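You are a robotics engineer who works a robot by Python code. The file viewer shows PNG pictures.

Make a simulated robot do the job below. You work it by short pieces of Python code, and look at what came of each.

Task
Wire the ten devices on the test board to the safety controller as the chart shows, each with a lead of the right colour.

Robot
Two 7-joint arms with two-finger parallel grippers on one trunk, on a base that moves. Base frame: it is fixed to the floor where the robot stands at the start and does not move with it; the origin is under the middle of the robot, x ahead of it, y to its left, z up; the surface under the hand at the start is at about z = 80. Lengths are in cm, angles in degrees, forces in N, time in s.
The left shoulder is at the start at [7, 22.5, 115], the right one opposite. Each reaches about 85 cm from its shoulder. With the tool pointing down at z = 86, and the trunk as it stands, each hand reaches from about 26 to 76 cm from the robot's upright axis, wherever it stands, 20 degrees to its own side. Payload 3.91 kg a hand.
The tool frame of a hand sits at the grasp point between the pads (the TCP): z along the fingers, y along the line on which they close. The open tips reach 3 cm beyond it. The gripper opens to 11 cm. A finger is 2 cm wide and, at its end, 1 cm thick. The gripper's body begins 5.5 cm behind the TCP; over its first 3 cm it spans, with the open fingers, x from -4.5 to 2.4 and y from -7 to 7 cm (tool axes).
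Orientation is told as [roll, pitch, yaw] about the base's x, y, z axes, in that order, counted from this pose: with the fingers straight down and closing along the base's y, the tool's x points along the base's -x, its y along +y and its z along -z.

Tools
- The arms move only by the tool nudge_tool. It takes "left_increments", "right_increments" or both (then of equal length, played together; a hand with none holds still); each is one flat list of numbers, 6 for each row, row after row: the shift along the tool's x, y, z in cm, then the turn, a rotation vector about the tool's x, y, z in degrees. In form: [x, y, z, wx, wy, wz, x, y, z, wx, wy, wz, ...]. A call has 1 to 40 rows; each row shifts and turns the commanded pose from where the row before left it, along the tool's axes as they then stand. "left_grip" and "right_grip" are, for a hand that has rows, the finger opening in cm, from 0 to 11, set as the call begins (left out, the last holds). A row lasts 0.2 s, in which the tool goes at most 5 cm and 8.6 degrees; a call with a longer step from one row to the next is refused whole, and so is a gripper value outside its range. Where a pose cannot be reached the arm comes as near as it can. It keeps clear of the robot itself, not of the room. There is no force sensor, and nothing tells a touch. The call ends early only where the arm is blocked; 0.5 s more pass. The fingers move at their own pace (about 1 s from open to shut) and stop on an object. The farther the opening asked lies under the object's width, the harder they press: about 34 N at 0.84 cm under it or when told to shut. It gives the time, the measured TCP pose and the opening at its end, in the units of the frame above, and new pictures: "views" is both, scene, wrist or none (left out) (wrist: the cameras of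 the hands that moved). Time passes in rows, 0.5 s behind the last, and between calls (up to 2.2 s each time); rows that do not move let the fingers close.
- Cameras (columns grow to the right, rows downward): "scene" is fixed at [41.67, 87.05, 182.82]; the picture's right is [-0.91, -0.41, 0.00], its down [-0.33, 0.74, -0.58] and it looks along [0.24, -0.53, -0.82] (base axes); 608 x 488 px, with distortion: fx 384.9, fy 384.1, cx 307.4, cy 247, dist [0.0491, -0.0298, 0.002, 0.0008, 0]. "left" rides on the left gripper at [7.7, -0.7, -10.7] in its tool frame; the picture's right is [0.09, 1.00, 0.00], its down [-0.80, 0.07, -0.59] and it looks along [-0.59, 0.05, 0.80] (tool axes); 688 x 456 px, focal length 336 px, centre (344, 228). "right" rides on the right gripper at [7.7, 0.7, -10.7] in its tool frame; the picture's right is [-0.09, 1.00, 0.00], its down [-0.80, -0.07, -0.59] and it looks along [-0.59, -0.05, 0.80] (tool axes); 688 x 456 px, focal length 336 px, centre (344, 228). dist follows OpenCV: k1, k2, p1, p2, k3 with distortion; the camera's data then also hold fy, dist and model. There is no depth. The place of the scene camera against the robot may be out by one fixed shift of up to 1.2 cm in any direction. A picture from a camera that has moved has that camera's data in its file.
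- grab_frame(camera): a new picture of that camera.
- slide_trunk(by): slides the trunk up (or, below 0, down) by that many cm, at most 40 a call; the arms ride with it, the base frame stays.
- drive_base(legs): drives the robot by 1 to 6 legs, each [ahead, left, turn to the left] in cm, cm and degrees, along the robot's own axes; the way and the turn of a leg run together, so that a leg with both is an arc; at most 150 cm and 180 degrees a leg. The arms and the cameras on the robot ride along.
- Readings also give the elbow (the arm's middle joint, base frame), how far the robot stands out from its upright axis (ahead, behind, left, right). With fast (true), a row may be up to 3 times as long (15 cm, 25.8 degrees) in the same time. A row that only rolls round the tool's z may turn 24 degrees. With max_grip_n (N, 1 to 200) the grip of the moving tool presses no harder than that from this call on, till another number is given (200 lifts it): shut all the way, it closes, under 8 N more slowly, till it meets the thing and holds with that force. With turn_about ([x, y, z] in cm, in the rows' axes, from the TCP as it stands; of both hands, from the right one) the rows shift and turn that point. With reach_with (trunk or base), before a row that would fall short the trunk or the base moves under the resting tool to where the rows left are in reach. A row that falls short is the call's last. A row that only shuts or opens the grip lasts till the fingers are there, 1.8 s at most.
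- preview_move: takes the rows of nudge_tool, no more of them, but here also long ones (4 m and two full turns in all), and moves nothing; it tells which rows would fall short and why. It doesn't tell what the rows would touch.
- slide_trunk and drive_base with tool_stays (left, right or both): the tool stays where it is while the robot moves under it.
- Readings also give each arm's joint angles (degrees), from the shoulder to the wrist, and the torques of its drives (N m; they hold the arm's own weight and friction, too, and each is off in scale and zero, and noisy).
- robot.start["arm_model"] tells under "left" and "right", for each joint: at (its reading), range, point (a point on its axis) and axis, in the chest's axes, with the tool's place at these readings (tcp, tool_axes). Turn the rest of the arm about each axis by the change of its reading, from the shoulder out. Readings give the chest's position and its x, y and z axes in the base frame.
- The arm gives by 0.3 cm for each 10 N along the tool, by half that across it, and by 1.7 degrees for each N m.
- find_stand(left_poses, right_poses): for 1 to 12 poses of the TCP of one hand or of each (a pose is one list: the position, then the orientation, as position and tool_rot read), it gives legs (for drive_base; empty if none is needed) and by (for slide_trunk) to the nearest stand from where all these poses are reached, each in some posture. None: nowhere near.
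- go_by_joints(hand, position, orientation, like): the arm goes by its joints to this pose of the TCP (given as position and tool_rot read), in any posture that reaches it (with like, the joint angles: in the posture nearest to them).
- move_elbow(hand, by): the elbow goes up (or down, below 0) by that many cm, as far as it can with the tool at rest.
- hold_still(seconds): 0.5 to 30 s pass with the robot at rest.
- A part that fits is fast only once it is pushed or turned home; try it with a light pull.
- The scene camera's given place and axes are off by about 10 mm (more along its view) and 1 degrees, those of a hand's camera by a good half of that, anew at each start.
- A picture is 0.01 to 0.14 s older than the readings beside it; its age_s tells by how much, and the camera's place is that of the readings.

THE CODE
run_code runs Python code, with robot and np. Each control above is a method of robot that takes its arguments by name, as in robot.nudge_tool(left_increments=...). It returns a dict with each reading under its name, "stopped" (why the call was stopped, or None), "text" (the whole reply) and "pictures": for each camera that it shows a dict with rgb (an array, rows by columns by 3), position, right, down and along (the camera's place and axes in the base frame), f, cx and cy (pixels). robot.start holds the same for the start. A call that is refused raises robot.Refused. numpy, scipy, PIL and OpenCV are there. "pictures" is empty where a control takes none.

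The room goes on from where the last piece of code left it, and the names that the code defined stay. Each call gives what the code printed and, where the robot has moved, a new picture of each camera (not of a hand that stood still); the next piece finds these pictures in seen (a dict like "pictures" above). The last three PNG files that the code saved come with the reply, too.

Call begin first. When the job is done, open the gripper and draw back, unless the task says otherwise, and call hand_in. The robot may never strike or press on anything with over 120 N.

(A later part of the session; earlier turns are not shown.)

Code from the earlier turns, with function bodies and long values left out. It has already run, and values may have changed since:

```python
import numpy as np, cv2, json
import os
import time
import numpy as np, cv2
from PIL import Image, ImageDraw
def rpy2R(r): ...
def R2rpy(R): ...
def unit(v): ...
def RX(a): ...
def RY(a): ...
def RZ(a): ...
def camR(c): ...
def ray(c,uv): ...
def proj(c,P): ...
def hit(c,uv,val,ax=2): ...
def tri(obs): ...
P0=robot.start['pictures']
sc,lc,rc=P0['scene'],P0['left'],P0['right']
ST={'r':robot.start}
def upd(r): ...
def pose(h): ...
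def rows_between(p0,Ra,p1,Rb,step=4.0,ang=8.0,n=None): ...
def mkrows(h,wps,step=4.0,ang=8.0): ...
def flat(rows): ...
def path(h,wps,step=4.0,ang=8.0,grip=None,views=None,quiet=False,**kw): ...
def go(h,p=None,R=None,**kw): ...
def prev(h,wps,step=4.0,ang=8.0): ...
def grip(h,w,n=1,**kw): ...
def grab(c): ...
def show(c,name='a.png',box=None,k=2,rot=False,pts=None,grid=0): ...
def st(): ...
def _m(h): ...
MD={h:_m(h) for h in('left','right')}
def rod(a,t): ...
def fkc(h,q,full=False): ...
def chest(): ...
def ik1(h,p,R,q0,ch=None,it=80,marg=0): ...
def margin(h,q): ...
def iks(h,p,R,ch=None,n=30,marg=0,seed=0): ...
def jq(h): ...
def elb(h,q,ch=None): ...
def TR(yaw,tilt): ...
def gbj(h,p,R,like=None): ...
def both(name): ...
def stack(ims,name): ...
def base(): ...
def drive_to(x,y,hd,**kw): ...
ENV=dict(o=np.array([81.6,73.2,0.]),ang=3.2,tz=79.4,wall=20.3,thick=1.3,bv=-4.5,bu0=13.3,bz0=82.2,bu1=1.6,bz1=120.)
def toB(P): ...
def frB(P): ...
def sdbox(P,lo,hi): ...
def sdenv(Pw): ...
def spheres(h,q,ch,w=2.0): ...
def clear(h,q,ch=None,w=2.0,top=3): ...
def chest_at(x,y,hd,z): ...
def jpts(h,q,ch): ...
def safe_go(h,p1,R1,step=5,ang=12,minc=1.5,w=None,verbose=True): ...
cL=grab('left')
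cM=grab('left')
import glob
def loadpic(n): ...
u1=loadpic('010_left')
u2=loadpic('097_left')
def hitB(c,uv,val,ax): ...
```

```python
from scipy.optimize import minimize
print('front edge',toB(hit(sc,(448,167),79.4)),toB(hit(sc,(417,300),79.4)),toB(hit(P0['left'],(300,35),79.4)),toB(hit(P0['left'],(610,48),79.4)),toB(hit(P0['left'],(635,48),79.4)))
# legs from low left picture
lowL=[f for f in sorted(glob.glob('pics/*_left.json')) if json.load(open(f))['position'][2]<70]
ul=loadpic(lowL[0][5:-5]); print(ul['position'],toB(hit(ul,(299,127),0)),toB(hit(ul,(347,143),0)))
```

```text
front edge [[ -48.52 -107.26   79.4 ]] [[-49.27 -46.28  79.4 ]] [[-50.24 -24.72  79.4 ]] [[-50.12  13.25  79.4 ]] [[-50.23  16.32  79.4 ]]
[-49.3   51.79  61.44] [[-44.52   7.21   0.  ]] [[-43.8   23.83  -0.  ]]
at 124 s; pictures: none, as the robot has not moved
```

```python
def base_clear(bx,by,th):
    col=np.array([[-6,8,0],[-6,-8,0],[-15.5,8,0],[-15.5,-8,0]])@RZ(th).T+[bx,by,0]
    c1=-50.5-toB(col)[:,0]
    b=toB([bx,by,0])
    return np.r_[c1,sdbox(b,[-46.5,4.5,-1],[-40,10.5,1])-26.5,sdbox(b,[-46.5,20.5,-1],[-40,26.5,1])-26.5,(-12-b[0,0])-26.5]
def allc(h,q,ch,w=2.0):
    C,r,N,a,B=spheres(h,q,ch,w);D=sdenv(C)
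    M=np.array([d-r for k,d in D.items()]); 
    it=list(D).index('table')
    for i,n in enumerate(N):
        if n=='fin': M[it,i]+=3
    return M.min(0),a,B
def solve(h,tgt,seed,bm=1.5,ytol=0.15):
    g=np.random.default_rng(seed);m=MD[h]
    if h=='left': b0=[28,47,g.uniform(-50,-10)]
    else: b0=[24,122,g.uniform(10,50)]
    z0=g.uniform(112,135)
    R=TR(g.uniform(-125,-85),g.uniform(35,55))@RZ(g.choice([0,90,180,270])+g.uniform(-20,20))
    ch=chest_at(*b0,z0)
    q0,e=ik1(h,frB(tgt)-3*R[:,2],R,g.uniform(m['rng'][:,0],m['rng'][:,1]),ch)
    x0=np.r_[b0,z0,q0,-3]; sc_=np.r_[1,1,2,1,[2]*7,1]
    cache={}
    def ev(x):
        k=x.tobytes()
        if k not in cache:
            x=x*sc_; ch=chest_at(*x[:4]); d,a,B=allc(h,x[4:11],ch)
            K=a+3*B[:,2]-np.tanh(B[2,0]*8)*B[:,0]*0.9
            cache[k]=(np.r_[d-x[11],base_clear(*x[:3])-bm,(ytol-abs(B[2,1]))*20],toB(K)[0]-tgt)
        return cache[k]
    bd=[(0,45),(30,140),(-90,90),(112,144)]+[(a+2,b-2) for a,b in m['rng']]+[(-10,10)]
    r=minimize(lambda x:-x[11],x0/sc_,method='SLSQP',bounds=[(a/s,b/s) for (a,b),s in zip(bd,sc_)],constraints=[dict(type='ineq',fun=lambda x:ev(x)[0]),dict(type='eq',fun=lambda x:ev(x)[1])],options=dict(maxiter=120,eps=1e-4))
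    a,b=ev(r.x); return r.x*sc_,min(a.min(),0),np.linalg.norm(b)
t=time.time();res=[]
for h in('left','right'):
    for s_ in range(14):
        x,v,e=solve(h,np.array([8.5,-19.5,79.45]),s_)
        if v>-0.2 and e<0.3: res.append((h,x))
    print(time.time()-t)
res.sort(key=lambda t:-t[1][11])
for h,x in res[:14]:
    ch=chest_at(*x[:4]);P,A,a,B=jpts(h,x[4:11],ch)
    print(h,np.round(x,1),'z',B[:,2],'x',B[:,0],'j6',toB(P[5])[0],clear(h,x[4:11],ch,top=5))
```

```text
12.425529956817627
31.02914595603943
right [  24.2  129.2   46.9  112.   155.8  112.2 -138.2    9.5   -2.2  -39.4  -82.2   -0.2] z [ 0.09 -0.88 -0.46] x [-0.12 -0.47  0.88] j6 [ 7.55 -0.94 90.43] [(-0.2, 'body', 'board'), (-0.2, 'body', 'brace'), (-0.2, 'fl', 'brace'), (-0.2, 'j5', 'board'), (-0.0, 'box', 'foot')]
right [ 22.5 123.3  57.2 112.3 168.  101.2  62.8  24.3 -19.3  21.   66.9  -0.2] z [ 0.09 -0.88 -0.46] x [-0.12 -0.47  0.88] j6 [ 7.65 -0.93 90.41] [(-0.2, 'fl', 'brace'), (-0.2, 'body', 'brace'), (-0.2, 'body', 'board'), (-0.2, 'fore', 'card'), (-0.0, 'box', 'foot')]
right [ 28.5 129.1  21.8 119.7  22.3  52.9  -4.8  22.7  18.8 -46.9 -97.1  -0.2] z [ 0.09 -0.88 -0.46] x [-0.12 -0.47  0.88] j6 [ 7.31 -0.87 90.42] [(-0.2, 'fl', 'brace'), (-0.2, 'body', 'board'), (-0.2, 'body', 'brace'), (-0.2, 'j5', 'board'), (-0.0, 'box', 'foot')]
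left [  25.3   48.6  -27.5  121.2   19.9   58.   -29.5   64.9  -51.7   35.9 -170.    -0.2] z [ 0.09 -0.88 -0.46] x [-0.12 -0.47  0.88] j6 [ 7.03 -0.48 90.41] [(-0.2, 'fl', 'brace'), (-0.2, 'body', 'board'), (-0.2, 'body', 'brace'), (-0.0, 'box', 'foot'), (0.3, 'fore', 'board')]
right [ 27.8 130.1  25.8 119.8  32.9  56.4 -20.3   4.    6.6 -39.  -81.4  -0.2] z [ 0.09 -0.88 -0.46] x [-0.12 -0.47  0.88] j6 [ 7.35 -0.89 90.43] [(-0.2, 'body', 'brace'), (-0.2, 'body', 'board'), (-0.2, 'fl', 'brace'), (-0.2, 'j5', 'board'), (-0.0, 'box', 'foot')]
left [ 30.1  47.5 -32.7 112.  -64.  115.7   8.1  75.2  25.1  70.6  67.3  -0.8] z [-0.4  -0.75 -0.53] x [ 0.27  0.46 -0.85] j6 [17.28 -3.98 91.99] [(-0.8, 'cam', 'foot'), (-0.8, 'fore', 'board'), (-0.8, 'j6', 'wall'), (-0.8, 'fl', 'brace'), (-0.8, 'cam', 'table')]
right [  24.7  124.    45.9  119.5   31.5   80.  -145.    29.4  -13.5   16.4 -126.1   -1.1] z [ 0.15 -0.74 -0.66] x [ 0.06  0.67 -0.74] j6 [ 5.91 -4.24 94.64] [(-1.1, 'body', 'board'), (-1.1, 'j5', 'board'), (-1.1, 'j6', 'brace'), (-1.1, 'cam', 'foot'), (-0.8, 'fore', 'board')]
right [ 27.  125.6  22.8 124.1  49.   44.1 139.1  14.   -2.4  32.9 -73.1  -1.4] z [ 0.1  -0.86 -0.49] x [ 0.08  0.5  -0.86] j6 [ 6.95 -1.33 91.15] [(-1.4, 'cam', 'foot'), (-1.4, 'cam', 'table'), (-0.8, 'j5', 'board'), (-0.4, 'body', 'board'), (-0.3, 'fl', 'brace')]
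right [ 25.  128.1  13.3 113.6  66.5  39.9 136.    9.9  -7.   42.4 -95.8  -1.4] z [ 0.07 -0.87 -0.5 ] x [ 0.01  0.5  -0.87] j6 [ 7.74 -1.28 91.22] [(-1.4, 'cam', 'foot'), (-1.4, 'cam', 'table'), (-1.0, 'fl', 'brace'), (-0.5, 'j5', 'board'), (-0.3, 'j6', 'brace')]
right [ 24.7 125.6  45.  120.2   7.4  64.  135.6   5.6  26.5  15.7 -23.8  -1.4] z [ 0.16 -0.86 -0.49] x [ 0.08  0.51 -0.86] j6 [ 5.88 -1.49 91.1 ] [(-1.4, 'cam', 'foot'), (-1.4, 'cam', 'table'), (-1.1, 'body', 'board'), (-0.5, 'j6', 'board'), (-0.2, 'body', 'brace')]
right [  25.9  124.4   38.6  112.    15.9   62.7   76.1   27.2   36.3  -57.  -170.    -1.9] z [ 0.13 -0.51 -0.85] x [-0.08 -0.86  0.5 ] j6 [ 6.06 -9.49 98.74] [(-1.9, 'j6', 'brace'), (-1.9, 'l5', 'brace'), (-1.8, 'fore', 'board'), (-1.0, 'body', 'board'), (-0.5, 'j5', 'brace')]
left [ 29.   46.8 -39.1 112.4 -35.5  89.   13.8  81.1 -52.6  52.5  31.6  -1.9] z [-0.24 -0.75 -0.62] x [ 0.    0.64 -0.77] j6 [14.12 -3.95 93.86] [(-1.9, 'cam', 'foot'), (-1.9, 'cam', 'brace'), (-1.9, 'fl', 'brace'), (-1.4, 'j6', 'brace'), (-1.3, 'fore', 'board')]
left [   4.5   66.9  -81.1  112.   168.   145.  -135.6   83.9   27.5  -70.7   43.8   -3.1] z [ 0.73  0.22 -0.65] x [-0.55 -0.37 -0.75] j6 [ -7.74 -22.79  94.42] [(-3.1, 'fl', 'ctrl'), (-3.1, 'j6', 'dev'), (-3.1, 'body', 'board'), (-2.3, 'cam', 'ctrl'), (-2.1, 'body', 'ctrl')]
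left [  16.7   33.3  -44.7  118.4   76.9   55.2 -126.1   13.2  -82.    51.9  164.4   -3.5] z [-0.2  -0.13 -0.97] x [-0.3  -0.93  0.19] j6 [ 12.17 -17.53 101.07] [(-3.5, 'fore', 'board'), (-3.5, 'fore', 'dev'), (2.5, 'body', 'board'), (2.7, 'fin', 'table'), (3.2, 'j6', 'wall')]
at 124 s; pictures: none, as the robot has not moved
```

```python
def solve2(h,tgt,seed,mode='grasp',bm=1.5,ytol=0.2,x0=None,ext=3.8):
    g=np.random.default_rng(seed);m=MD[h]
    if x0 is None:
        if h=='left': b0=[28,47,g.uniform(-50,-10)]
        else: b0=[24,122,g.uniform(10,50)]
        z0=g.uniform(112,135)
        R=TR(g.uniform(-135,-85),g.uniform(25,55))@RZ(g.uniform(0,360))
        ch=chest_at(*b0,z0)
        q0,e=ik1(h,frB(tgt)-3*R[:,2],R,g.uniform(m['rng'][:,0],m['rng'][:,1]),ch)
        x0=np.r_[b0,z0,q0,-3,g.uniform(-.5,.5)]
    sc_=np.r_[1,1,2,1,[2]*7,1,.05]
    cache={}
    def ev(x):
        k=x.tobytes()
        if k not in cache:
            x=x*sc_; ch=chest_at(*x[:4]); w=abs(x[12])*11 if mode=='finger' else 2.0
            d,a,B=allc(h,x[4:11],ch,w)
            ex=[]
            if mode=='grasp':
                K=a+3*B[:,2]-np.tanh(B[2,0]*8)*B[:,0]*0.9; ex=[(ytol-B[2,1])*20,(ytol+B[2,1])*20]
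            elif mode=='finger':
                K=a+3*B[:,2]-np.tanh(B[2,0]*8)*B[:,0]*0.9+B[:,1]*x[12]*6; ex=[(0.0-B[2,1]*x[12])*20]
            else:
                dd=B[:,2]*np.cos(x[12]*1.5)+B[:,0]*np.sin(x[12]*1.5); K=a+2.3*B[:,2]+dd*(ext+.7); ex=[(-0.6-dd[2])*20]
            cache[k]=(np.r_[d-x[11],base_clear(*x[:3])-bm,ex],toB(K)[0]-tgt)
        return cache[k]
    bd=[(0,45),(30,140),(-90,90),(112,144)]+[(a+3,b-3) for a,b in m['rng']]+[(-10,10),(-1,1)]
    r=minimize(lambda x:-x[11],x0/sc_,method='SLSQP',bounds=[(a/s,b/s) for (a,b),s in zip(bd,sc_)],constraints=[dict(type='ineq',fun=lambda x:ev(x)[0]),dict(type='eq',fun=lambda x:ev(x)[1])],options=dict(maxiter=100,eps=1e-4))
    a,b=ev(r.x); return r.x*sc_,min(a.min(),0),np.linalg.norm(b)
def report(h,x):
    ch=chest_at(*x[:4]);P,A,a,B=jpts(h,x[4:11],ch)
    print(h,np.round(x,1),'z',B[:,2],'x',B[:,0],'j6',toB(P[5])[0],clear(h,x[4:11],ch,top=4))
def search(tgt,mode,n=16,top=4,hs=('left','right'),**kw):
    res=[]
    for h in hs:
        for s_ in range(n):
            x,v,e=solve2(h,np.array(tgt),s_,mode,**kw)
            if v>-0.2 and e<0.3: res.append((h,x))
    res.sort(key=lambda t:-t[1][11]); print('==',mode,tgt)
    for h,x in res[:top]: report(h,x)
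    return res
print(os.cpu_count())
t=time.time()
RF=search([7.2,-19.5,79.45],'finger'); RP=search([7.2,-19.5,79.45],'plug'); print(time.time()-t)
```

```text
2
== finger [7.2, -19.5, 79.45]
left [  34.8   47.3   -4.8  112.    97.8   32.3 -144.    68.    22.8   58.3   64.4    0.2   -1. ] z [-0.18 -0.83 -0.52] x [ 0.42  0.41 -0.81] j6 [16.35 -4.53 93.39] [(0.2, 'fl', 'brace'), (0.2, 'j6', 'wall'), (0.2, 'cam', 'wall'), (0.2, 'body', 'wall')]
left [ 17.5  47.5 -55.8 116.  151.8  92.1 127.9  53.8  72.5  39.3 -95.8   0.1   0.4] z [ 0.16 -0.9  -0.42] x [-0.44 -0.44  0.78] j6 [ 6.09 -0.12 90.6 ] [(-0.0, 'body', 'foot'), (-0.0, 'body', 'board'), (0.1, 'body', 'brace'), (0.1, 'fl', 'brace')]
left [  30.4   47.5  -31.1  112.   -63.   112.    14.1   79.1   25.1   61.7 -135.     0.1    1. ] z [-0.22 -0.86 -0.46] x [-0.62 -0.24  0.75] j6 [16.33 -4.05 93.18] [(0.1, 'fore', 'board'), (0.1, 'fl', 'brace'), (0.1, 'j6', 'wall'), (0.2, 'j5', 'brace')]
right [  23.2  128.1   52.9  112.   -25.1   70.4 -117.6    5.2   -9.7   23.7   96.2    0.1    0.5] z [ 0.2  -0.89 -0.42] x [-0.44 -0.46  0.77] j6 [ 6.36 -0.97 90.93] [(0.1, 'body', 'brace'), (0.1, 'cam', 'board'), (0.1, 'body', 'board'), (0.1, 'fl', 'brace')]
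== plug [7.2, -19.5, 79.45]
right [  23.2  123.9   54.4  126.    -9.2   66.5 -144.    13.8    6.4   24.   -30.8    0.1   -0.1] z [ 0.12 -0.76 -0.64] x [ 0.82  0.44 -0.36] j6 [ 5.55 -0.21 95.91] [(0.1, 'cam', 'brace'), (0.1, 'fl', 'brace'), (0.1, 'body', 'board'), (0.1, 'body', 'brace')]
right [  23.2  123.5   54.8  126.5  156.8  121.9 -121.1    5.     1.8  -34.1  136.7    0.1   -0. ] z [ 0.1  -0.77 -0.63] x [ 0.82  0.43 -0.38] j6 [ 5.75 -0.12 95.85] [(0.1, 'fl', 'brace'), (0.1, 'body', 'brace'), (0.1, 'cam', 'brace'), (0.1, 'l5', 'board')]
right [ 28.3 128.7  23.6 130.6  30.1  49.6  -1.9   5.    9.5 -35.4 135.3   0.1  -0. ] z [ 0.1  -0.77 -0.63] x [ 0.82  0.43 -0.39] j6 [ 5.47 -0.05 95.84] [(0.1, 'body', 'board'), (0.1, 'l5', 'board'), (0.1, 'j6', 'board'), (0.1, 'cam', 'brace')]
right [  23.6  125.1   51.5  126.5  160.3  120.5 -137.5    5.    -3.9  -33.   153.     0.1    0. ] z [ 0.11 -0.78 -0.61] x [ 0.85  0.39 -0.35] j6 [ 5.43  0.28 95.32] [(0.1, 'body', 'board'), (0.1, 'j6', 'board'), (0.1, 'body', 'foot'), (0.1, 'cam', 'brace')]
42.687806844711304
at 124 s; pictures: none, as the robot has not moved
```

```python
RG1=search([8,-11,79.45],'grasp',n=12,top=3); RG2=search([14,-11,79.45],'grasp',n=12,top=3); RG3=search([14,-16,79.45],'grasp',n=12,top=3)
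```

```text
== grasp [8, -11, 79.45]
right [ 24.1 125.6  20.8 127.   29.4  46.8 -20.8  24.9   5.5 -57.   79.5  -0.1  -0.3] z [ 0.07 -0.8  -0.59] x [-0.3   0.55 -0.78] j6 [ 7.34  5.75 93.24] [(-0.1, 'fin', 'foot'), (-0.1, 'body', 'board'), (-0.1, 'body', 'brace'), (-0.0, 'box', 'brace')]
right [  22.3  123.2   60.2  112.   151.6   86.8   58.3   46.5   33.9   13.4 -130.3   -1.    -0.5] z [ 0.2  -0.53 -0.82] x [-0.6   0.6  -0.53] j6 [ 4.89 -0.18 98.13] [(-1.0, 'body', 'board'), (-1.0, 'cam', 'board'), (-1.0, 'body', 'brace'), (-0.7, 'j6', 'board')]
right [ 26.6 124.5  34.6 113.7  81.2  44.6 104.   62.7  48.6  -4.9  63.   -1.   -0.2] z [ 0.21 -0.48 -0.85] x [ 0.66 -0.57  0.48] j6 [ 4.48 -1.27 98.74] [(-1.0, 'body', 'brace'), (-1.0, 'j6', 'board'), (-1.0, 'j5', 'board'), (-1.0, 'fore', 'card')]
== grasp [14, -11, 79.45]
right [  27.5  124.7   29.2  112.   101.5   61.2  144.    30.3   16.9   51.9 -149.9   -0.3    0.4] z [ 0.03 -0.33 -0.94] x [-0.67  0.7  -0.27] j6 [ 14.08  -4.85 100.53] [(-0.3, 'body', 'brace'), (-0.3, 'j5', 'brace'), (-0.3, 'fl', 'brace'), (-0.1, 'fore', 'brace')]
right [  27.4  125.1   25.4  113.1  118.4  106.7 -143.4   76.9   -9.3  -41.8  -55.5   -0.6   -0.1] z [ 0.59 -0.66 -0.47] x [ 0.17 -0.46  0.87] j6 [ 1.79  3.32 90.58] [(-0.6, 'fin', 'brace'), (-0.6, 'cam', 'brace'), (-0.6, 'body', 'foot'), (-0.6, 'fl', 'board')]
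right [  25.7  124.3   39.   112.   144.5  110.9 -144.    53.9  -38.2  -64.4  119.3   -0.8   -0.5] z [ 0.13 -0.84 -0.52] x [-0.29  0.47 -0.83] j6 [12.34  6.69 91.78] [(-0.8, 'body', 'brace'), (-0.8, 'box', 'brace'), (-0.8, 'fin', 'brace'), (-0.8, 'cam', 'table')]
== grasp [14, -16, 79.45]
right [ 28.9 124.9  21.1 112.   64.7  53.7   2.1   5.   20.6 -64.3  56.3   0.2  -0.3] z [-0.02 -0.5  -0.87] x [ 0.24  0.84 -0.49] j6 [14.48 -6.28 99.04] [(0.2, 'j6', 'brace'), (0.2, 'body', 'wall'), (0.2, 'l5', 'brace'), (0.2, 'body', 'brace')]
left [  32.9   47.3  -16.9  112.    69.2   55.9  -68.8   74.6  -75.7   13.9 -162.     0.1   -0.1] z [-0.03 -0.5  -0.87] x [-0.27 -0.83  0.48] j6 [14.44 -6.1  99.08] [(0.1, 'j6', 'brace'), (0.1, 'body', 'wall'), (0.1, 'fore', 'board'), (0.1, 'body', 'brace')]
left [ 33.   47.3 -15.8 112.   86.4  58.3 -97.6  79.1 -58.   25.7  64.   -0.1  -0.1] z [ 0.01 -0.54 -0.84] x [-0.38  0.78 -0.5 ] j6 [14.33 -5.09 98.53] [(-0.1, 'j6', 'brace'), (-0.1, 'fore', 'board'), (-0.1, 'fl', 'brace'), (-0.1, 'body', 'wall')]
at 124 s; pictures: none, as the robot has not moved
```

```python
r=path('left',[([86,84,111],TR(-80,24))]); print(clear('left',jq('left'),w=8))
ok=safe_go('left',[66,86,116],TR(-40,25),verbose=False); print(ok,pose('left')[0])
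drive_to(-70,45,-25)
drive_to(-70,45,0)
st()
```

```text
left at [ 86.06  84.   111.26] [0.0, -23.9, -79.8] err [0.06 0.   0.26] 0.2 w 8.06
[(8.4, 'body', 'wall'), (9.0, 'fin', 'board'), (9.2, 'fin', 'wall')]
True [ 66.24  85.98 115.86]
base [-69.68  44.82 -25.  ]
base [-70.23  45.06  -0.3 ]
stopped None
time_s 138.7
left_position [-49.19, 99.88, 115.87]
left_tool_rot [0.0, -25.1, -15.4]
left_width 8.06
left_joint angles [25.2, 142.0, -87.1, 121.6, -2.6, 26.7, 77.7]
left_joint torques [-1.41, 11.65, 4.88, -3.12, 0.57, -0.03, -0.02]
left_elbow [-72.08, 87.65, 162.72]
right_position [-39.38, -0.59, 115.84]
right_tool_rot [0.0, -44.7, -19.6]
right_width 11.01
right_joint angles [79.6, 137.0, -109.0, 143.0, -20.6, -25.5, 93.4]
right_joint torques [-1.21, 2.95, 7.45, 2.2, 1.59, -0.02, -0.07]
right_elbow [-83.53, 1.01, 145.22]
trunk travel left (down, up) [-91.6, 2.4]
robot x, y, heading [-70.23, 45.06, -0.3]
stands out [35.8, 26.5, 62.0, 52.6]
chest position [-70.13, 45.21, 142.12]
at 139 s; pictures: scene, right, left
```

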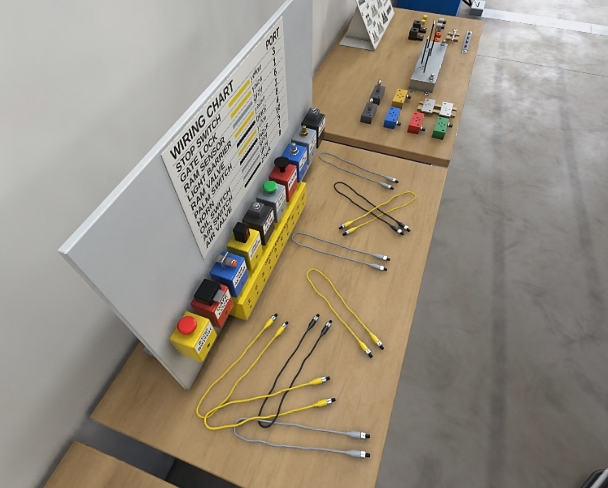

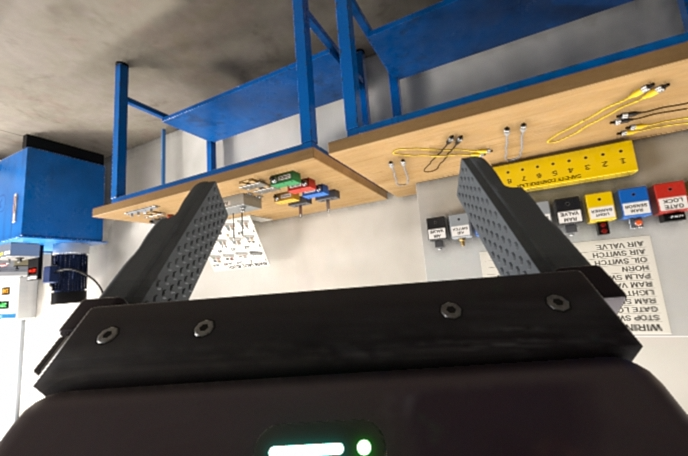

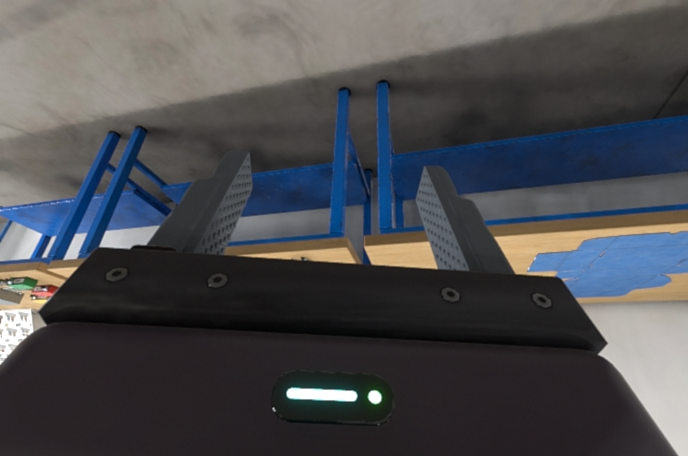

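```python
grip('left',2)
g=np.random.default_rng(1);m=MD['left'];cands=[];ch0=(np.zeros(3),np.eye(3))
while len(cands)<36:
    q=g.uniform(m['rng'][:,0]+6,m['rng'][:,1]-6); q[0]=g.uniform(20,90);q[1]=g.uniform(25,55);q[2]=g.uniform(-140,20);q[3]=g.uniform(10,50)
    C,r,N,a,B=spheres('left',q,ch0);P=fkc('left',q,True)[2]
    if a[2]<-62 or a[2]>5 or a[1]<28 or a[0]<25 or P[5][0]<42: continue
    n1=N[np.argmax(C[:,0]+r)];n2=N[np.argmax(C[:,1]+r)]
    k=len(cands)
    want=('j6',) if k<20 else (('j5','fore') if k<28 else ('cam',))
    if n1 in want and n2 in('j5','j6','cam','fore','fl','body'): cands.append(q)
order=[];cur=jq('left');rem=cands[:]
while rem:
    i=int(np.argmin([np.abs(q-cur).max() for q in rem]));cur=rem.pop(i);order.append(cur)
SO=[]
def logso():
    r=ST['r'];SO.append(dict(q=jq('left'),ch=chest(),b=base(),so=np.array(r['stands out']),pose=pose('left')))
for q in order:
    c,C=chest();a,B=fkc('left',q)
    try:
        r=upd(robot.go_by_joints(hand='left',position=[float(x) for x in c+C@(a+[.42,.38,-.1])],orientation=[float(x) for x in R2rpy(C@B)],like=[float(x) for x in q])); logso()
        print(np.round(jq('left')-q),r['stands out'])
    except robot.Refused as e: print('refused',str(e)[:150])
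```

```text
[-0.  0.  1. -0.  0. -0. -1.] [51.3, 26.5, 66.4, 52.5]
[ 0. -0.  1. -1.  1. -1. -2.] [52.7, 26.5, 49.8, 52.6]
[ 0. -0.  3. -1.  2. -2. -3.] [51.8, 26.5, 74.5, 52.5]
[-0. -0.  0.  0.  2. -1. -2.] [62.6, 26.5, 65.8, 52.5]
[ 0.  0.  1.  1.  1. -1. -1.] [56.2, 26.5, 73.1, 52.5]
refused it found no way there; nothing moved
[ 1.  0. -1. -1.  2.  1. -1.] [59.6, 26.5, 53.7, 52.6]
refused it found no way there; nothing moved
[ 2. -1.  0. -4.  8.  2. -7.] [68.8, 26.5, 64.2, 52.6]
[ 1. -0. -1. -1.  7.  0. -7.] [56.9, 26.5, 76.2, 52.5]
[ 2. -0. -1. -3.  2.  1. -2.] [54.6, 26.5, 66.3, 52.6]
[ 0.  0. -0.  0. -2. -0.  2.] [51.8, 26.5, 77.8, 52.5]
[ 0.  0. -0.  0. -2. -0.  2.] [48.3, 26.5, 64.1, 52.6]
[ 1.  0. -1. -1. -2.  0.  1.] [53.9, 26.5, 63.3, 52.6]
[ 1.  0. -0. -1.  1.  0. -1.] [53.5, 26.5, 69.2, 52.6]
[ 4. -0. -3. -5. -1.  2.  1.] [50.3, 26.5, 70.6, 52.5]
[ 1.  0. -1. -1.  1.  0. -1.] [59.4, 26.5, 72.0, 52.5]
[ 2.  0. -2. -2.  1.  0. -0.] [50.4, 26.5, 64.3, 52.5]
[ 1. -0. -1. -1.  0.  1. -0.] [60.5, 26.5, 51.2, 52.6]
[-0. -0.  1. -1. -0. -0. -1.] [69.4, 26.5, 63.2, 52.6]
[ 1.  0. -5.  1.  3.  3.  3.] [54.5, 26.5, 65.3, 52.5]
[ 2.  3.  3.  5.  2. -5.  3.] [55.5, 26.5, 56.9, 52.6]
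[-0. -1. -0. -2.  1.  1.  1.] [57.8, 26.5, 64.7, 52.5]
[-1. -3.  1. -6. -5.  3. -4.] [66.8, 26.5, 62.4, 52.6]
[ 2. -1. -5. -1.  2.  4.  1.] [51.7, 26.5, 45.9, 52.6]
[ 0. -1. -3. -1.  1.  3.  2.] [53.2, 26.5, 51.5, 52.6]
[-0. -0. -1. -1.  0.  1.  0.] [63.3, 26.5, 51.6, 52.6]
[-1. -0.  2. -2. -1. -2. -2.] [56.3, 26.5, 42.5, 52.6]
[ 0. -1. -1. -2.  0.  1. -0.] [60.5, 26.5, 52.5, 52.6]
[ 2. -0. -8.  2.  4.  6.  5.] [51.4, 26.5, 76.4, 52.5]
[ 2.  2. -3.  6.  5.  1.  6.] [55.9, 26.5, 58.6, 52.6]
refused it found no way there; nothing moved
refused it found no way there; nothing moved
[ 0. -1.  5.  0. -4.  4. -4.] [62.8, 26.5, 74.1, 52.5]
[ 0.  0.  1.  0.  1. -1.  1.] [68.5, 26.5, 53.5, 52.6]
refused it found no way there; nothing moved
at 205 s; pictures: scene, left
```

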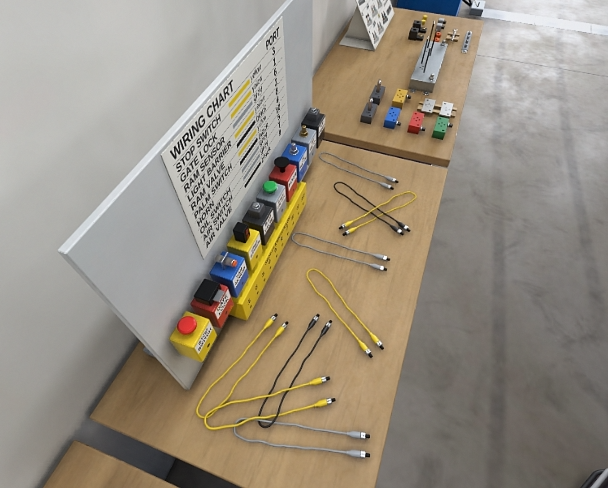

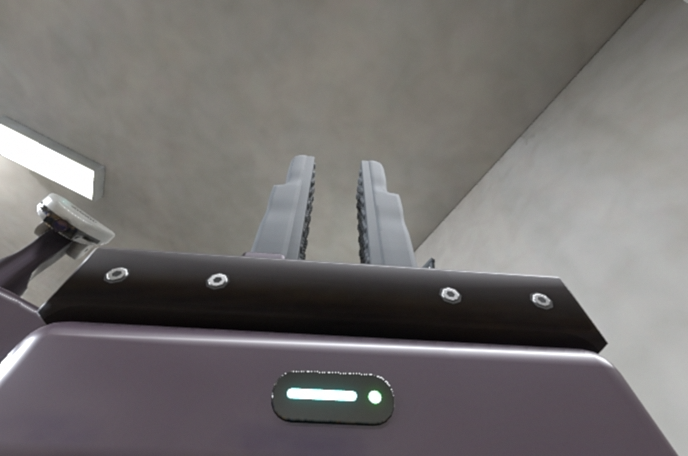

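```python
rows=[]
for s_ in SO:
    P,A,a,B=jpts('left',s_['q'],s_['ch']); off=s_['pose'][0]-a; P=P+off;a=a+off
    C,r,N,a2,_=spheres('left',s_['q'],s_['ch']);C=C+(a-a2)
    b=np.r_[s_['b'][:2],0]
    for k,d in((0,RZ(s_['b'][2])[:,0]),(2,RZ(s_['b'][2])[:,1])):
        v=(C-b)@d+r;i=int(np.argmax(v));so=s_['so'][k]
        rows.append((N[i],so-v[i],so-(P[4]-b)@d,d@A[4],so-(P[5]-b)@d,d@A[5],so-(a-b)@d,B.T@d,d@unit(P[5]-P[4]),off))
for r_ in sorted(rows,key=lambda t:(t[0],abs(t[5]))): print('%5s res %5.2f | j5 %5.2f ax %5.2f | j6 %5.2f ax %5.2f | tcp %5.2f'%r_[:7],r_[7],'l5 %.2f'%r_[8])
print(np.mean([r_[9] for r_ in rows],0),np.std([r_[9] for r_ in rows],0))
```

```text
body res  0.86 | j5 13.02 ax -0.98 | j6 11.65 ax -0.00 | tcp  3.34 [-0.53  0.72  0.44] l5 0.18
 body res  0.40 | j5 15.44 ax -0.20 | j6  8.09 ax -0.04 | tcp  4.57 [-0.71  0.68  0.19] l5 0.98
 body res -0.12 | j5 11.86 ax  0.10 | j6  4.41 ax -0.04 | tcp  7.64 [-0.54  0.82 -0.17] l5 0.99
 body res -0.05 | j5 17.58 ax -0.45 | j6 10.90 ax -0.06 | tcp  3.37 [0.29 0.87 0.4 ] l5 0.89
 body res -0.33 | j5 11.10 ax -0.98 | j6  9.80 ax -0.07 | tcp  4.05 [ 0.18 -0.94  0.3 ] l5 0.17
 body res -0.41 | j5  9.38 ax -0.86 | j6  5.65 ax  0.08 | tcp  6.59 [ 0.4   0.91 -0.05] l5 0.50
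 body res  0.54 | j5  7.77 ax -0.91 | j6  4.97 ax -0.21 | tcp  7.53 [-0.68 -0.73 -0.13] l5 0.37
 body res -0.83 | j5 11.30 ax -0.90 | j6  8.59 ax  0.25 | tcp  4.27 [-0.05  0.97  0.23] l5 0.36
 body res  0.17 | j5  9.95 ax -0.60 | j6  5.21 ax -0.49 | tcp  4.87 [-0.85  0.52  0.02] l5 0.63
 body res  1.15 | j5 10.98 ax -0.75 | j6 13.23 ax -0.59 | tcp  3.44 [-0.26  0.82  0.52] l5 -0.30
 body res  0.82 | j5 10.03 ax -0.63 | j6 11.78 ax -0.74 | tcp  3.18 [-0.52  0.72  0.45] l5 -0.23
 body res -0.35 | j5 14.75 ax -0.39 | j6 10.70 ax -0.74 | tcp  3.32 [-0.09  0.92  0.39] l5 0.54
 body res  1.22 | j5 15.80 ax -0.46 | j6 13.28 ax -0.83 | tcp  3.54 [0.26 0.82 0.51] l5 0.34
 body res -0.26 | j5 14.42 ax -0.33 | j6 11.01 ax -0.83 | tcp  3.21 [0.07 0.91 0.41] l5 0.46
 body res  1.29 | j5 14.59 ax -0.43 | j6 12.23 ax -0.85 | tcp  3.30 [ 0.57 -0.67  0.47] l5 0.31
 body res -0.36 | j5  7.20 ax -0.28 | j6  9.29 ax -0.92 | tcp  4.37 [0.22 0.94 0.26] l5 -0.28
 body res  0.07 | j5 10.13 ax -0.33 | j6 10.15 ax -0.94 | tcp  4.02 [-0.37  0.87  0.32] l5 -0.00
  cam res -0.17 | j5  6.90 ax -1.00 | j6  6.78 ax  0.04 | tcp 10.74 [ 0.77  0.6  -0.21] l5 0.02
  cam res  0.11 | j5  9.38 ax -0.81 | j6  5.55 ax  0.29 | tcp  9.89 [ 0.61  0.76 -0.23] l5 0.51
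  cam res  1.84 | j5  8.90 ax -0.61 | j6 13.81 ax -0.44 | tcp  3.33 [0.67 0.5  0.55] l5 -0.65
  cam res -0.34 | j5 15.40 ax  0.17 | j6  9.28 ax -0.55 | tcp 10.06 [ 0.94  0.33 -0.04] l5 0.82
  cam res -0.39 | j5 17.07 ax  0.14 | j6 10.95 ax -0.56 | tcp  7.38 [ 0.94 -0.29  0.19] l5 0.82
  cam res  1.08 | j5 15.67 ax  0.61 | j6 12.08 ax -0.63 | tcp  3.08 [0.62 0.62 0.47] l5 0.48
  cam res  0.84 | j5  9.64 ax  0.54 | j6  5.85 ax -0.67 | tcp 10.17 [ 0.55  0.8  -0.23] l5 0.50
  cam res -0.38 | j5 16.21 ax -0.26 | j6 11.30 ax -0.71 | tcp  6.75 [ 0.93 -0.28  0.24] l5 0.65
  cam res -0.02 | j5  7.53 ax -0.51 | j6 10.79 ax -0.74 | tcp  6.40 [ 0.83 -0.5   0.23] l5 -0.43
  cam res  0.43 | j5 15.69 ax -0.57 | j6 13.80 ax -0.78 | tcp  2.65 [ 0.81 -0.04  0.59] l5 0.25
  cam res -0.55 | j5 16.08 ax  0.15 | j6 12.13 ax -0.84 | tcp  2.59 [0.8  0.32 0.5 ] l5 0.53
  cam res  0.49 | j5 14.64 ax  0.44 | j6 12.54 ax  0.85 | tcp  3.07 [ 0.73 -0.47  0.5 ] l5 0.28
  cam res -0.54 | j5 14.65 ax  0.10 | j6 10.93 ax -0.86 | tcp  7.46 [0.96 0.22 0.18] l5 0.49
  cam res -0.12 | j5  8.63 ax -0.10 | j6 10.87 ax -0.95 | tcp  8.96 [ 0.98 -0.18  0.1 ] l5 -0.30
  cam res  0.33 | j5  9.14 ax  0.22 | j6  9.22 ax -0.98 | tcp  7.33 [ 0.72 -0.69  0.1 ] l5 -0.01
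   j5 res  1.61 | j5  6.48 ax -0.56 | j6 11.61 ax -0.46 | tcp 12.39 [-0.34  0.94 -0.04] l5 -0.68
   j5 res  1.36 | j5  6.21 ax -0.54 | j6  8.72 ax -0.77 | tcp 15.00 [ 0.78 -0.53 -0.33] l5 -0.33
   j5 res  1.31 | j5  6.00 ax -0.41 | j6  9.47 ax -0.79 | tcp 19.32 [-0.85  0.08 -0.52] l5 -0.46
   j5 res  1.23 | j5  5.79 ax -0.30 | j6  9.46 ax -0.82 | tcp 12.58 [-0.33  0.93 -0.16] l5 -0.49
   j5 res  0.98 | j5  5.63 ax  0.37 | j6  8.04 ax -0.87 | tcp  7.33 [-0.52 -0.85  0.04] l5 -0.32
   j5 res  0.61 | j5  4.86 ax -0.04 | j6  8.15 ax -0.90 | tcp 16.47 [-0.62  0.65 -0.44] l5 -0.44
   j5 res  0.82 | j5  5.23 ax -0.18 | j6  8.25 ax -0.90 | tcp 13.73 [ 0.82 -0.49 -0.29] l5 -0.40
   j5 res  0.80 | j5  5.12 ax -0.10 | j6  8.09 ax -0.91 | tcp 13.97 [ 0.12 -0.94 -0.31] l5 -0.40
   j5 res  0.11 | j5  4.50 ax -0.16 | j6  5.47 ax -0.98 | tcp  9.19 [-0.9   0.39 -0.2 ] l5 -0.13
   j5 res -0.07 | j5  4.17 ax -0.03 | j6  5.59 ax -0.98 | tcp  8.88 [-0.84 -0.51 -0.17] l5 -0.19
   j6 res  1.00 | j5 10.75 ax  0.67 | j6  5.18 ax -0.07 | tcp 14.79 [-0.68  0.53 -0.51] l5 0.74
   j6 res  1.34 | j5 10.01 ax -0.80 | j6  5.56 ax -0.11 | tcp 16.83 [-0.56 -0.58 -0.59] l5 0.59
   j6 res  1.41 | j5  8.94 ax -0.89 | j6  5.68 ax  0.14 | tcp 21.02 [ 0.27 -0.52 -0.81] l5 0.44
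   j6 res  1.33 | j5 10.43 ax  0.75 | j6  5.60 ax -0.14 | tcp 18.00 [ 0.74  0.17 -0.65] l5 0.64
   j6 res  0.75 | j5 11.75 ax  0.42 | j6  5.03 ax -0.15 | tcp  9.68 [-0.92 -0.3  -0.25] l5 0.90
   j6 res  0.89 | j5  9.50 ax -0.80 | j6  5.19 ax -0.17 | tcp 11.18 [-0.95 -0.02 -0.31] l5 0.57
   j6 res  1.26 | j5 11.07 ax  0.65 | j6  5.64 ax -0.24 | tcp 16.76 [ 0.46  0.67 -0.59] l5 0.72
   j6 res  0.83 | j5 12.14 ax  0.27 | j6  5.31 ax -0.31 | tcp 10.63 [ 0.2   0.94 -0.28] l5 0.91
   j6 res  0.72 | j5 11.77 ax  0.35 | j6  5.23 ax  0.34 | tcp  8.51 [-0.97  0.16 -0.17] l5 0.87
   j6 res  1.15 | j5 11.72 ax  0.46 | j6  5.71 ax -0.38 | tcp 13.59 [-0.86  0.31 -0.41] l5 0.80
   j6 res  1.71 | j5  9.31 ax -0.83 | j6  6.27 ax  0.38 | tcp 21.53 [-0.02 -0.6  -0.8 ] l5 0.41
   j6 res  1.53 | j5 11.53 ax  0.53 | j6  6.19 ax  0.46 | tcp 16.64 [ 0.37  0.75 -0.55] l5 0.71
   j6 res  1.07 | j5 12.05 ax  0.26 | j6  5.74 ax  0.47 | tcp 10.86 [-0.96  0.02 -0.27] l5 0.84
   j6 res  1.26 | j5  8.63 ax  0.67 | j6  6.16 ax -0.67 | tcp 14.58 [-0.84 -0.32 -0.44] l5 0.33
   j6 res  0.58 | j5  9.09 ax  0.43 | j6  5.62 ax -0.78 | tcp  8.54 [-0.96 -0.21 -0.15] l5 0.46
   j6 res  0.80 | j5  7.00 ax  0.52 | j6  5.92 ax -0.84 | tcp 11.37 [-0.9  -0.34 -0.29] l5 0.14
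   j6 res -0.04 | j5  4.98 ax  0.50 | j6  5.10 ax  0.87 | tcp 14.53 [-0.68 -0.55 -0.5 ] l5 -0.02
   j6 res  0.37 | j5  8.17 ax  0.27 | j6  5.54 ax -0.90 | tcp  9.99 [-0.45  0.86 -0.23] l5 0.35
   j6 res -0.28 | j5  5.70 ax  0.32 | j6  4.95 ax  0.94 | tcp 11.05 [-0.7  -0.64 -0.32] l5 0.10
   j6 res -0.36 | j5  6.27 ax -0.22 | j6  4.89 ax -0.96 | tcp  5.50 [-0.79  0.62 -0.03] l5 0.18
[ 0.16  0.13 -0.25] [0.09 0.1  0.1 ]
at 205 s; pictures: none, as the robot has not moved
```

```python
lib5 = r'''
def envpts():
    E=ENV;G={}
    L=lambda a,b,n:np.linspace(np.array(a,float),np.array(b,float),n)
    G['board']=np.concatenate([L([u,v,79.5],[u,v,141.5],90) for u,v in[(0,0),(1.3,0)]]+[L([1.3,v,80],[1.3,v,125],24) for v in np.arange(-2,-28,-2.)]+[L([0,v,80],[0,v,140],16) for v in(-4,-8,-14,-20)])
    a=np.array([E['bu0'],E['bv'],E['bz0']]);b=np.array([E['bu1'],E['bv'],E['bz1']]);d=unit(b-a);n=np.cross([0,1,0],d)
    G['brace']=np.concatenate([L(a+n*s*.95+[0,t*.95,0],b+n*s*.95+[0,t*.95,0],70) for s,t in[(1,1),(1,-1),(-1,1),(-1,-1),(1,0),(-1,0)]])
    G['foot']=np.concatenate([L([1.3,E['bv']+t,E['bz0']],[15.8,E['bv']+t,E['bz0']],22) for t in(-1.5,0,1.5)])
    G['dev']=np.concatenate([L([u,v,94],[u,v,109],10) for u,v in[(-6.2,-3),(-3,-3),(-6.2,-8),(-6.2,-14)]])
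    G['card']=np.concatenate([L([-15.2,v,79.5],[-.6,v,106],25) for v in(25,28,32,37,43)]+[L([3.5,25,79.5],[-5,25,98],10)])
    N=np.concatenate([[k]*len(v) for k,v in G.items()]); return frB(np.concatenate(list(G.values()))),N
EP,EN=envpts()
def frame(z):
    z=unit(z);x=unit(np.cross(z,[.3,.5,.81]));return np.c_[x,np.cross(z,x),z]
FKO=np.array([.2,.15,-.2])
def prims(h,q,ch,w=2.0,tcp=None):
    P,A,a,B=jpts(h,q,ch); off=ch[1]@FKO if tcp is None else tcp-a; P=P+off;a=a+off; s=1 if h=='left' else -1
    L=[('upper','cap',P[1],P[3],4.7),('elbow','cyl',P[3],A[3],5.0,5.5),('fore','cap',P[3],P[4],3.9),('j5','cyl',P[4],A[4],3.8,4.25),('l5','cap',P[4],P[5],3.2),('j6','cyl',P[5],A[5],3.7,4.1),
       ('fl','cyl',a-B[:,2]*13.6,B[:,2],3.45,3.0),('body','box',a-B[:,2]*8.15,B,np.array([2.4,5.65,2.65])),('box','box',a+B@[-3.4,0,-7.8],B,np.array([1.1,2.0,2.0])),
       ('cam','box',a+B@[8.4,-.75*s,-11.6],B@RY(-36),np.array([1.6,1.6,1.4])),('camb','cap',a+B@[3,0,-14.5],a+B@[8.4,-.75*s,-12.5],1.0)]
    for t in(-1,1):
        L.append(('fin','box',a+B@[0,t*(w/2+.5),1.5],B,np.array([1,.5,1.5]))); L.append(('fin2','box',a+B@[0,t*(w/2+.75),-2.7],B,np.array([1.05,.75,2.8])))
    return L,a,B
def psd(p,X):
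    if p[1]=='cap':
        d=p[3]-p[2];t=np.clip((X-p[2])@d/(d@d),0,1);return np.linalg.norm(X-p[2]-t[:,None]*d,axis=1)-p[4]
    if p[1]=='cyl':
        Y=X-p[2];z=Y@p[3];r=np.sqrt(np.maximum((Y*Y).sum(1)-z*z,0));a=r-p[4];b=np.abs(z)-p[5]
        return np.hypot(np.maximum(a,0),np.maximum(b,0))+np.minimum(np.maximum(a,b),0)
    q=np.abs((X-p[2])@p[3])-p[4];return np.linalg.norm(np.maximum(q,0),axis=1)+np.minimum(q.max(1),0)
def psup(p,d):
    if p[1]=='cap': return max(p[2]@d,p[3]@d)+p[4]
    if p[1]=='cyl': c=p[3]@d; return p[2]@d+abs(c)*p[5]+np.sqrt(max(1-c*c,0))*p[4]
    return p[2]@d+np.abs(d@p[3])@p[4]
EK=['board','brace','foot','dev','card']
def dists(h,q,ch,w=2.0,tcp=None):
    L,a,B=prims(h,q,ch,w,tcp);u=RZ(ENV['ang'])[:,0];wl=ENV['o']@u+ENV['wall'];D=[]
    for p in L:
        d=psd(p,EP)
        D.append(np.r_[np.minimum.reduceat(d,EI),wl-psup(p,u),-psup(p,np.array([0,0,-1.]))-ENV['tz']+(3 if p[0][:3]=='fin' else 0)])
    return np.array(D),[p[0] for p in L],a,B
EI=np.array([np.argmax(EN==k) for k in EK])
def clear(h,q,ch=None,w=2.0,top=4,tcp=None):
    D,N,a,B=dists(h,q,ch if ch is not None else chest(),w,tcp);K=EK+['wall','table']
    return [(round(float(D.flat[i]),1),N[i//7],K[i%7]) for i in np.argsort(D.ravel())[:top]]
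def clearnow(h,top=4): return clear(h,jq(h),w=ST['r'][h+'_width'],top=top,tcp=pose(h)[0])
'''
open('lib5.py','w').write(lib5); exec(lib5)
def allc(h,q,ch,w=2.0):
    D,N,a,B=dists(h,q,ch,w); return np.minimum(D.ravel(),12),a,B
t=time.time()
RG=search([8.9,-20.0,79.45],'grasp',n=22,top=10,bm=1.2); print(time.time()-t)
```

```text
== grasp [8.9, -20.0, 79.45]
left [  12.    30.2  -89.3  113.8  -47.9   65.8  117.9    5.    25.9  -83.9 -101.     3.    -0.3] z [-0.2   0.37 -0.91] x [-0.43  0.8   0.42] j6 [ 12.39 -27.46  99.97] [(3.0, 'fin', 'table'), (3.0, 'body', 'board'), (3.0, 'j5', 'board'), (3.0, 'fin', 'table')]
right [ 22.4 123.   48.4 113.2 -43.9  86.6 -32.2  32.  -37.1  -6.1  13.1   0.3  -0.2] z [ 0.16 -0.85 -0.5 ] x [ 0.03 -0.5   0.87] j6 [ 6.37 -1.78 91.37] [(0.3, 'j6', 'brace'), (0.3, 'j6', 'board'), (0.3, 'box', 'foot'), (0.3, 'fl', 'brace')]
right [ 28.8 126.6  23.  124.3  34.   48.7  -6.7   5.   19.7 -35.9  84.   -0.7  -0.3] z [ 0.1  -0.86 -0.51] x [ 0.17  0.52 -0.84] j6 [ 7.37 -1.76 91.59] [(-0.7, 'fl', 'brace'), (-0.7, 'j5', 'board'), (-0.7, 'cam', 'table'), (-0.6, 'j6', 'brace')]
right [  29.4  126.8    2.6  112.6   62.4   50.6  104.9    8.6   24.   -55.8 -124.3   -1.3    0.1] z [ 0.87  0.04 -0.49] x [-0.48 -0.1  -0.87] j6 [-10.08 -19.99  91.15] [(-1.3, 'body', 'board'), (-1.3, 'cam', 'table'), (-0.4, 'box', 'board'), (0.0, 'camb', 'table')]
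right [ 29.  124.7  22.  116.3  39.7  57.3 -12.4  18.6  -2.5 -68.1 -99.5  -1.7  -0.2] z [-0.16 -0.74 -0.65] x [ 0.06 -0.67  0.74] j6 [13.27 -4.78 94.7 ] [(-1.7, 'fl', 'brace'), (-1.7, 'l5', 'brace'), (-1.4, 'j6', 'brace'), (-1.1, 'fore', 'board')]
right [ 25.  124.1  45.9 112.  158.6  98.6 137.    5.  -39.3  30.1   0.9  -1.7   0.1] z [ 0.16 -0.55 -0.82] x [-0.12 -0.84  0.54] j6 [ 5.84 -8.76 98.19] [(-1.7, 'fore', 'board'), (-1.7, 'l5', 'brace'), (-1.7, 'j6', 'brace'), (-1.5, 'j5', 'brace')]
right [  25.4  124.6   43.3  123.   163.3  117.8 -114.5   10.1  -11.   -32.1   72.5   -2.2   -0.4] z [ 0.25 -0.61 -0.75] x [ 0.01  0.78 -0.63] j6 [ 4.01 -7.31 96.82] [(-2.3, 'l5', 'board'), (-2.2, 'fore', 'board'), (-2.2, 'j5', 'dev'), (-2.1, 'j5', 'board')]
right [  30.1  124.8   15.6  118.    69.4   50.8 -144.     6.8  -46.9   28.  -160.2   -2.3   -0.1] z [ 0.04 -0.56 -0.83] x [ 0.26  0.81 -0.53] j6 [ 8.25 -8.58 98.36] [(-2.4, 'l5', 'brace'), (-2.0, 'j6', 'brace'), (-1.7, 'j5', 'brace'), (-1.1, 'cam', 'brace')]
right [  31.6  126.3    5.1  115.9   73.6   61.7 -114.7   16.2  -26.5   44.  -113.5   -2.3    0.2] z [ 0.55 -0.02 -0.83] x [0.79 0.33 0.52] j6 [ -2.67 -18.73  98.45] [(-2.3, 'j5', 'dev'), (-2.3, 'fl', 'board'), (-2.2, 'fore', 'dev'), (-1.5, 'l5', 'dev')]
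right [  25.8  124.8   40.6  113.4  163.2   91.2   76.    21.    29.8   30.6 -167.4   -2.4   -0.5] z [ 0.31 -0.38 -0.87] x [-0.79  0.4  -0.46] j6 [  3.13 -11.8   99.17] [(-2.4, 'fore', 'dev'), (-2.3, 'l5', 'board'), (-2.2, 'j5', 'board'), (-2.1, 'j6', 'board')]
149.71240234375
at 205 s; pictures: none, as the robot has not moved
```

```python
def allc(h,q,ch,w=2.0):
    D,N,a,B=dists(h,q,ch,w); P=jpts(h,q,ch)[0]
    X=np.r_[np.linspace(P[3],P[4],25),np.linspace(P[1],P[3],8)]
    bd=sdbox(toB(X),[0,-92,70],[1.3,0,142])
    D[[i for i,n in enumerate(N) if n[:3]=='fin'],6]+=5
    return np.r_[np.minimum(D.ravel(),12),bd.min()-3.8],a,B
def seeds(h,tgt,j6s,mode,nroll=12):
    out=[];m=MD[h];g=np.random.default_rng(0)
    bs=[(33,47.3,-15),(30,47.4,-30),(28,47.5,-45)] if h=='left' else [(29,124,20),(26.5,123,35),(23.5,122.5,50)]
    for j6 in j6s:
        z=unit(frB(tgt)-frB(j6));y=unit(np.cross(z,[0,0,1]));R_=np.c_[np.cross(y,z),y,z]
        for ro in ([0,180] if mode=='grasp' else np.arange(0,360,360/nroll)):
            R=R_@RZ(ro)
            for b in bs:
                ch=chest_at(*b,113)
                for k in range(10):
                    q0=g.uniform(m['rng'][:,0],m['rng'][:,1])
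                    q,e=ik1(h,frB(tgt)-3*R[:,2],R,q0,ch,it=40,marg=3)
                    if e<3:
                        d=allc(h,q,ch)[0].min()-e; out.append((d,np.r_[b,113,q,d,0.01]))
    out.sort(key=lambda t:-t[0]); return out
t=time.time();RG=[]
tgt=np.array([8.9,-20.0,79.45])
for h in('left','right'):
    S=seeds(h,tgt,[(16,-4,93),(15.5,-6,95.5),(16.5,-3,91)],'grasp'); print(h,len(S),[round(s_[0],1) for s_ in S[:12]])
    for d,x0 in S[:7]:
        x,v,e=solve2(h,tgt,0,'grasp',bm=1.2,x0=x0,ytol=0.25)
        if v>-.2 and e<.3: RG.append((h,x)); report(h,x)
print(time.time()-t)
```

```text
left 84 [np.float64(-0.9), np.float64(-1.3), np.float64(-1.3), np.float64(-1.3), np.float64(-1.3), np.float64(-1.3), np.float64(-1.3), np.float64(-1.3), np.float64(-1.3), np.float64(-1.3), np.float64(-1.3), np.float64(-1.3)]
left [ 33.5  47.5 -14.9 112.   73.2  48.3 -81.   64.5 -76.4  40.7  -4.3  -0.3   0. ] z [-0.31 -0.69 -0.65] x [ 0.44  0.5  -0.74] j6 [15.85 -5.68 94.68] [(-0.3, 'cam', 'foot'), (-0.3, 'j6', 'brace'), (-0.3, 'j6', 'wall'), (-0.3, 'j5', 'wall')]
left [  32.    47.6  -22.3  112.1  105.    57.7 -143.9   77.2  -10.9   64.2   53.5   -0.7    0. ] z [-0.33 -0.75 -0.57] x [ 0.16  0.55 -0.82] j6 [16.63 -4.45 92.98] [(-0.7, 'cam', 'foot'), (-0.7, 'camb', 'foot'), (-0.7, 'fl', 'brace'), (-0.7, 'j5', 'brace')]
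left [ 31.6  46.7 -26.4 115.2  63.8  63.  -79.4  63.3 -71.1  49.9   4.6  -0.8   0. ] z [-0.32 -0.75 -0.58] x [ 0.2   0.55 -0.81] j6 [16.38 -4.48 93.19] [(-0.8, 'fl', 'brace'), (-0.8, 'cam', 'brace'), (-0.8, 'cam', 'foot'), (-0.8, 'fore', 'board')]
left [ 30.7  46.8 -31.1 113.1  58.8  70.6 -71.6  66.8 -73.5  49.8   4.7  -0.8   0. ] z [-0.32 -0.75 -0.58] x [ 0.2   0.55 -0.81] j6 [16.38 -4.46 93.19] [(-0.8, 'cam', 'brace'), (-0.8, 'fl', 'brace'), (-0.8, 'j5', 'wall'), (-0.8, 'j6', 'wall')]
left [ 31.5  46.2 -27.  113.2  64.5  65.8 -77.5  65.5 -73.5  49.7   4.8  -0.8   0. ] z [-0.32 -0.75 -0.58] x [ 0.2   0.55 -0.81] j6 [16.38 -4.48 93.19] [(-0.8, 'fl', 'brace'), (-0.8, 'cam', 'brace'), (-0.8, 'j6', 'wall'), (-0.8, 'cam', 'foot')]
left [  31.9   47.6  -23.4  112.1  105.6   59.6 -144.    77.7  -12.7   64.    51.8   -0.7    0. ] z [-0.33 -0.75 -0.57] x [ 0.16  0.55 -0.82] j6 [16.61 -4.43 92.99] [(-0.7, 'cam', 'foot'), (-0.7, 'fl', 'brace'), (-0.7, 'j6', 'wall'), (-0.7, 'camb', 'foot')]
left [ 32.4  47.6 -21.1 112.   80.7  61.5 -94.9  76.2 -62.   43.9  12.   -0.6   0. ] z [-0.27 -0.68 -0.68] x [ 0.38  0.58 -0.72] j6 [15.04 -6.02 95.36] [(-0.6, 'j6', 'brace'), (-0.6, 'cam', 'brace'), (-0.5, 'fore', 'brace'), (-0.5, 'fl', 'brace')]
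right 68 [np.float64(-1.9), np.float64(-1.9), np.float64(-1.9), np.float64(-1.9), np.float64(-2.0), np.float64(-2.0), np.float64(-2.0), np.float64(-2.0), np.float64(-2.0), np.float64(-2.0), np.float64(-2.0), np.float64(-2.0)]
right [ 29.2 124.7  21.  112.   59.1  54.5 -22.    5.1   8.5 -69.8  78.5  -1.    0. ] z [-0.24 -0.7  -0.67] x [ 0.16  0.65 -0.74] j6 [14.78 -5.68 95.06] [(-1.0, 'fl', 'brace'), (-1.0, 'l5', 'brace'), (-0.9, 'cam', 'brace'), (-0.7, 'j5', 'brace')]
right [  29.1  124.7   21.7  112.    58.6   55.3  -22.     5.     6.8  -69.1 -116.6   -0.9    0. ] z [-0.23 -0.71 -0.67] x [ 0.12 -0.7   0.7 ] j6 [14.82 -5.64 95.01] [(-0.9, 'l5', 'brace'), (-0.9, 'fl', 'brace'), (-0.7, 'j5', 'brace'), (-0.1, 'j6', 'brace')]
right [  29.1  124.7   21.7  112.    58.6   55.3  -22.     5.     6.8  -69.1 -116.6   -0.9    0. ] z [-0.23 -0.71 -0.67] x [ 0.12 -0.7   0.7 ] j6 [14.82 -5.64 95.01] [(-0.9, 'l5', 'brace'), (-0.9, 'fl', 'brace'), (-0.7, 'j5', 'brace'), (-0.1, 'j6', 'brace')]
right [  29.1  124.7   21.7  112.    58.6   55.3  -22.     5.     6.8  -69.1 -116.6   -0.9    0. ] z [-0.23 -0.71 -0.67] x [ 0.12 -0.7   0.7 ] j6 [14.82 -5.64 95.01] [(-0.9, 'l5', 'brace'), (-0.9, 'fl', 'brace'), (-0.7, 'j5', 'brace'), (-0.1, 'j6', 'brace')]
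right [ 29.  124.7  22.3 112.   73.6  52.1 140.8  12.9   6.5  61.1 -91.5  -1.    0. ] z [-0.24 -0.7  -0.67] x [ 0.09  0.67 -0.74] j6 [14.72 -5.65 95.06] [(-1.0, 'cam', 'brace'), (-1.0, 'j5', 'brace'), (-1.0, 'fl', 'brace'), (-0.9, 'l5', 'brace')]
right [ 29.2 124.7  21.2 112.   73.9  50.9 140.2  12.8   6.5  61.4 -90.7  -1.    0. ] z [-0.24 -0.7  -0.67] x [ 0.1   0.67 -0.74] j6 [14.75 -5.62 95.02] [(-1.0, 'j5', 'brace'), (-1.0, 'fl', 'brace'), (-1.0, 'cam', 'brace'), (-0.8, 'l5', 'brace')]
right [ 29.  124.7  22.  112.   73.7  51.8 140.6  13.    6.3  61.1 -91.4  -1.    0. ] z [-0.24 -0.7  -0.67] x [ 0.09  0.67 -0.74] j6 [14.72 -5.65 95.05] [(-1.0, 'j5', 'brace'), (-1.0, 'cam', 'brace'), (-1.0, 'fl', 'brace'), (-0.8, 'l5', 'brace')]
39.48314070701599
at 205 s; pictures: none, as the robot has not moved
```

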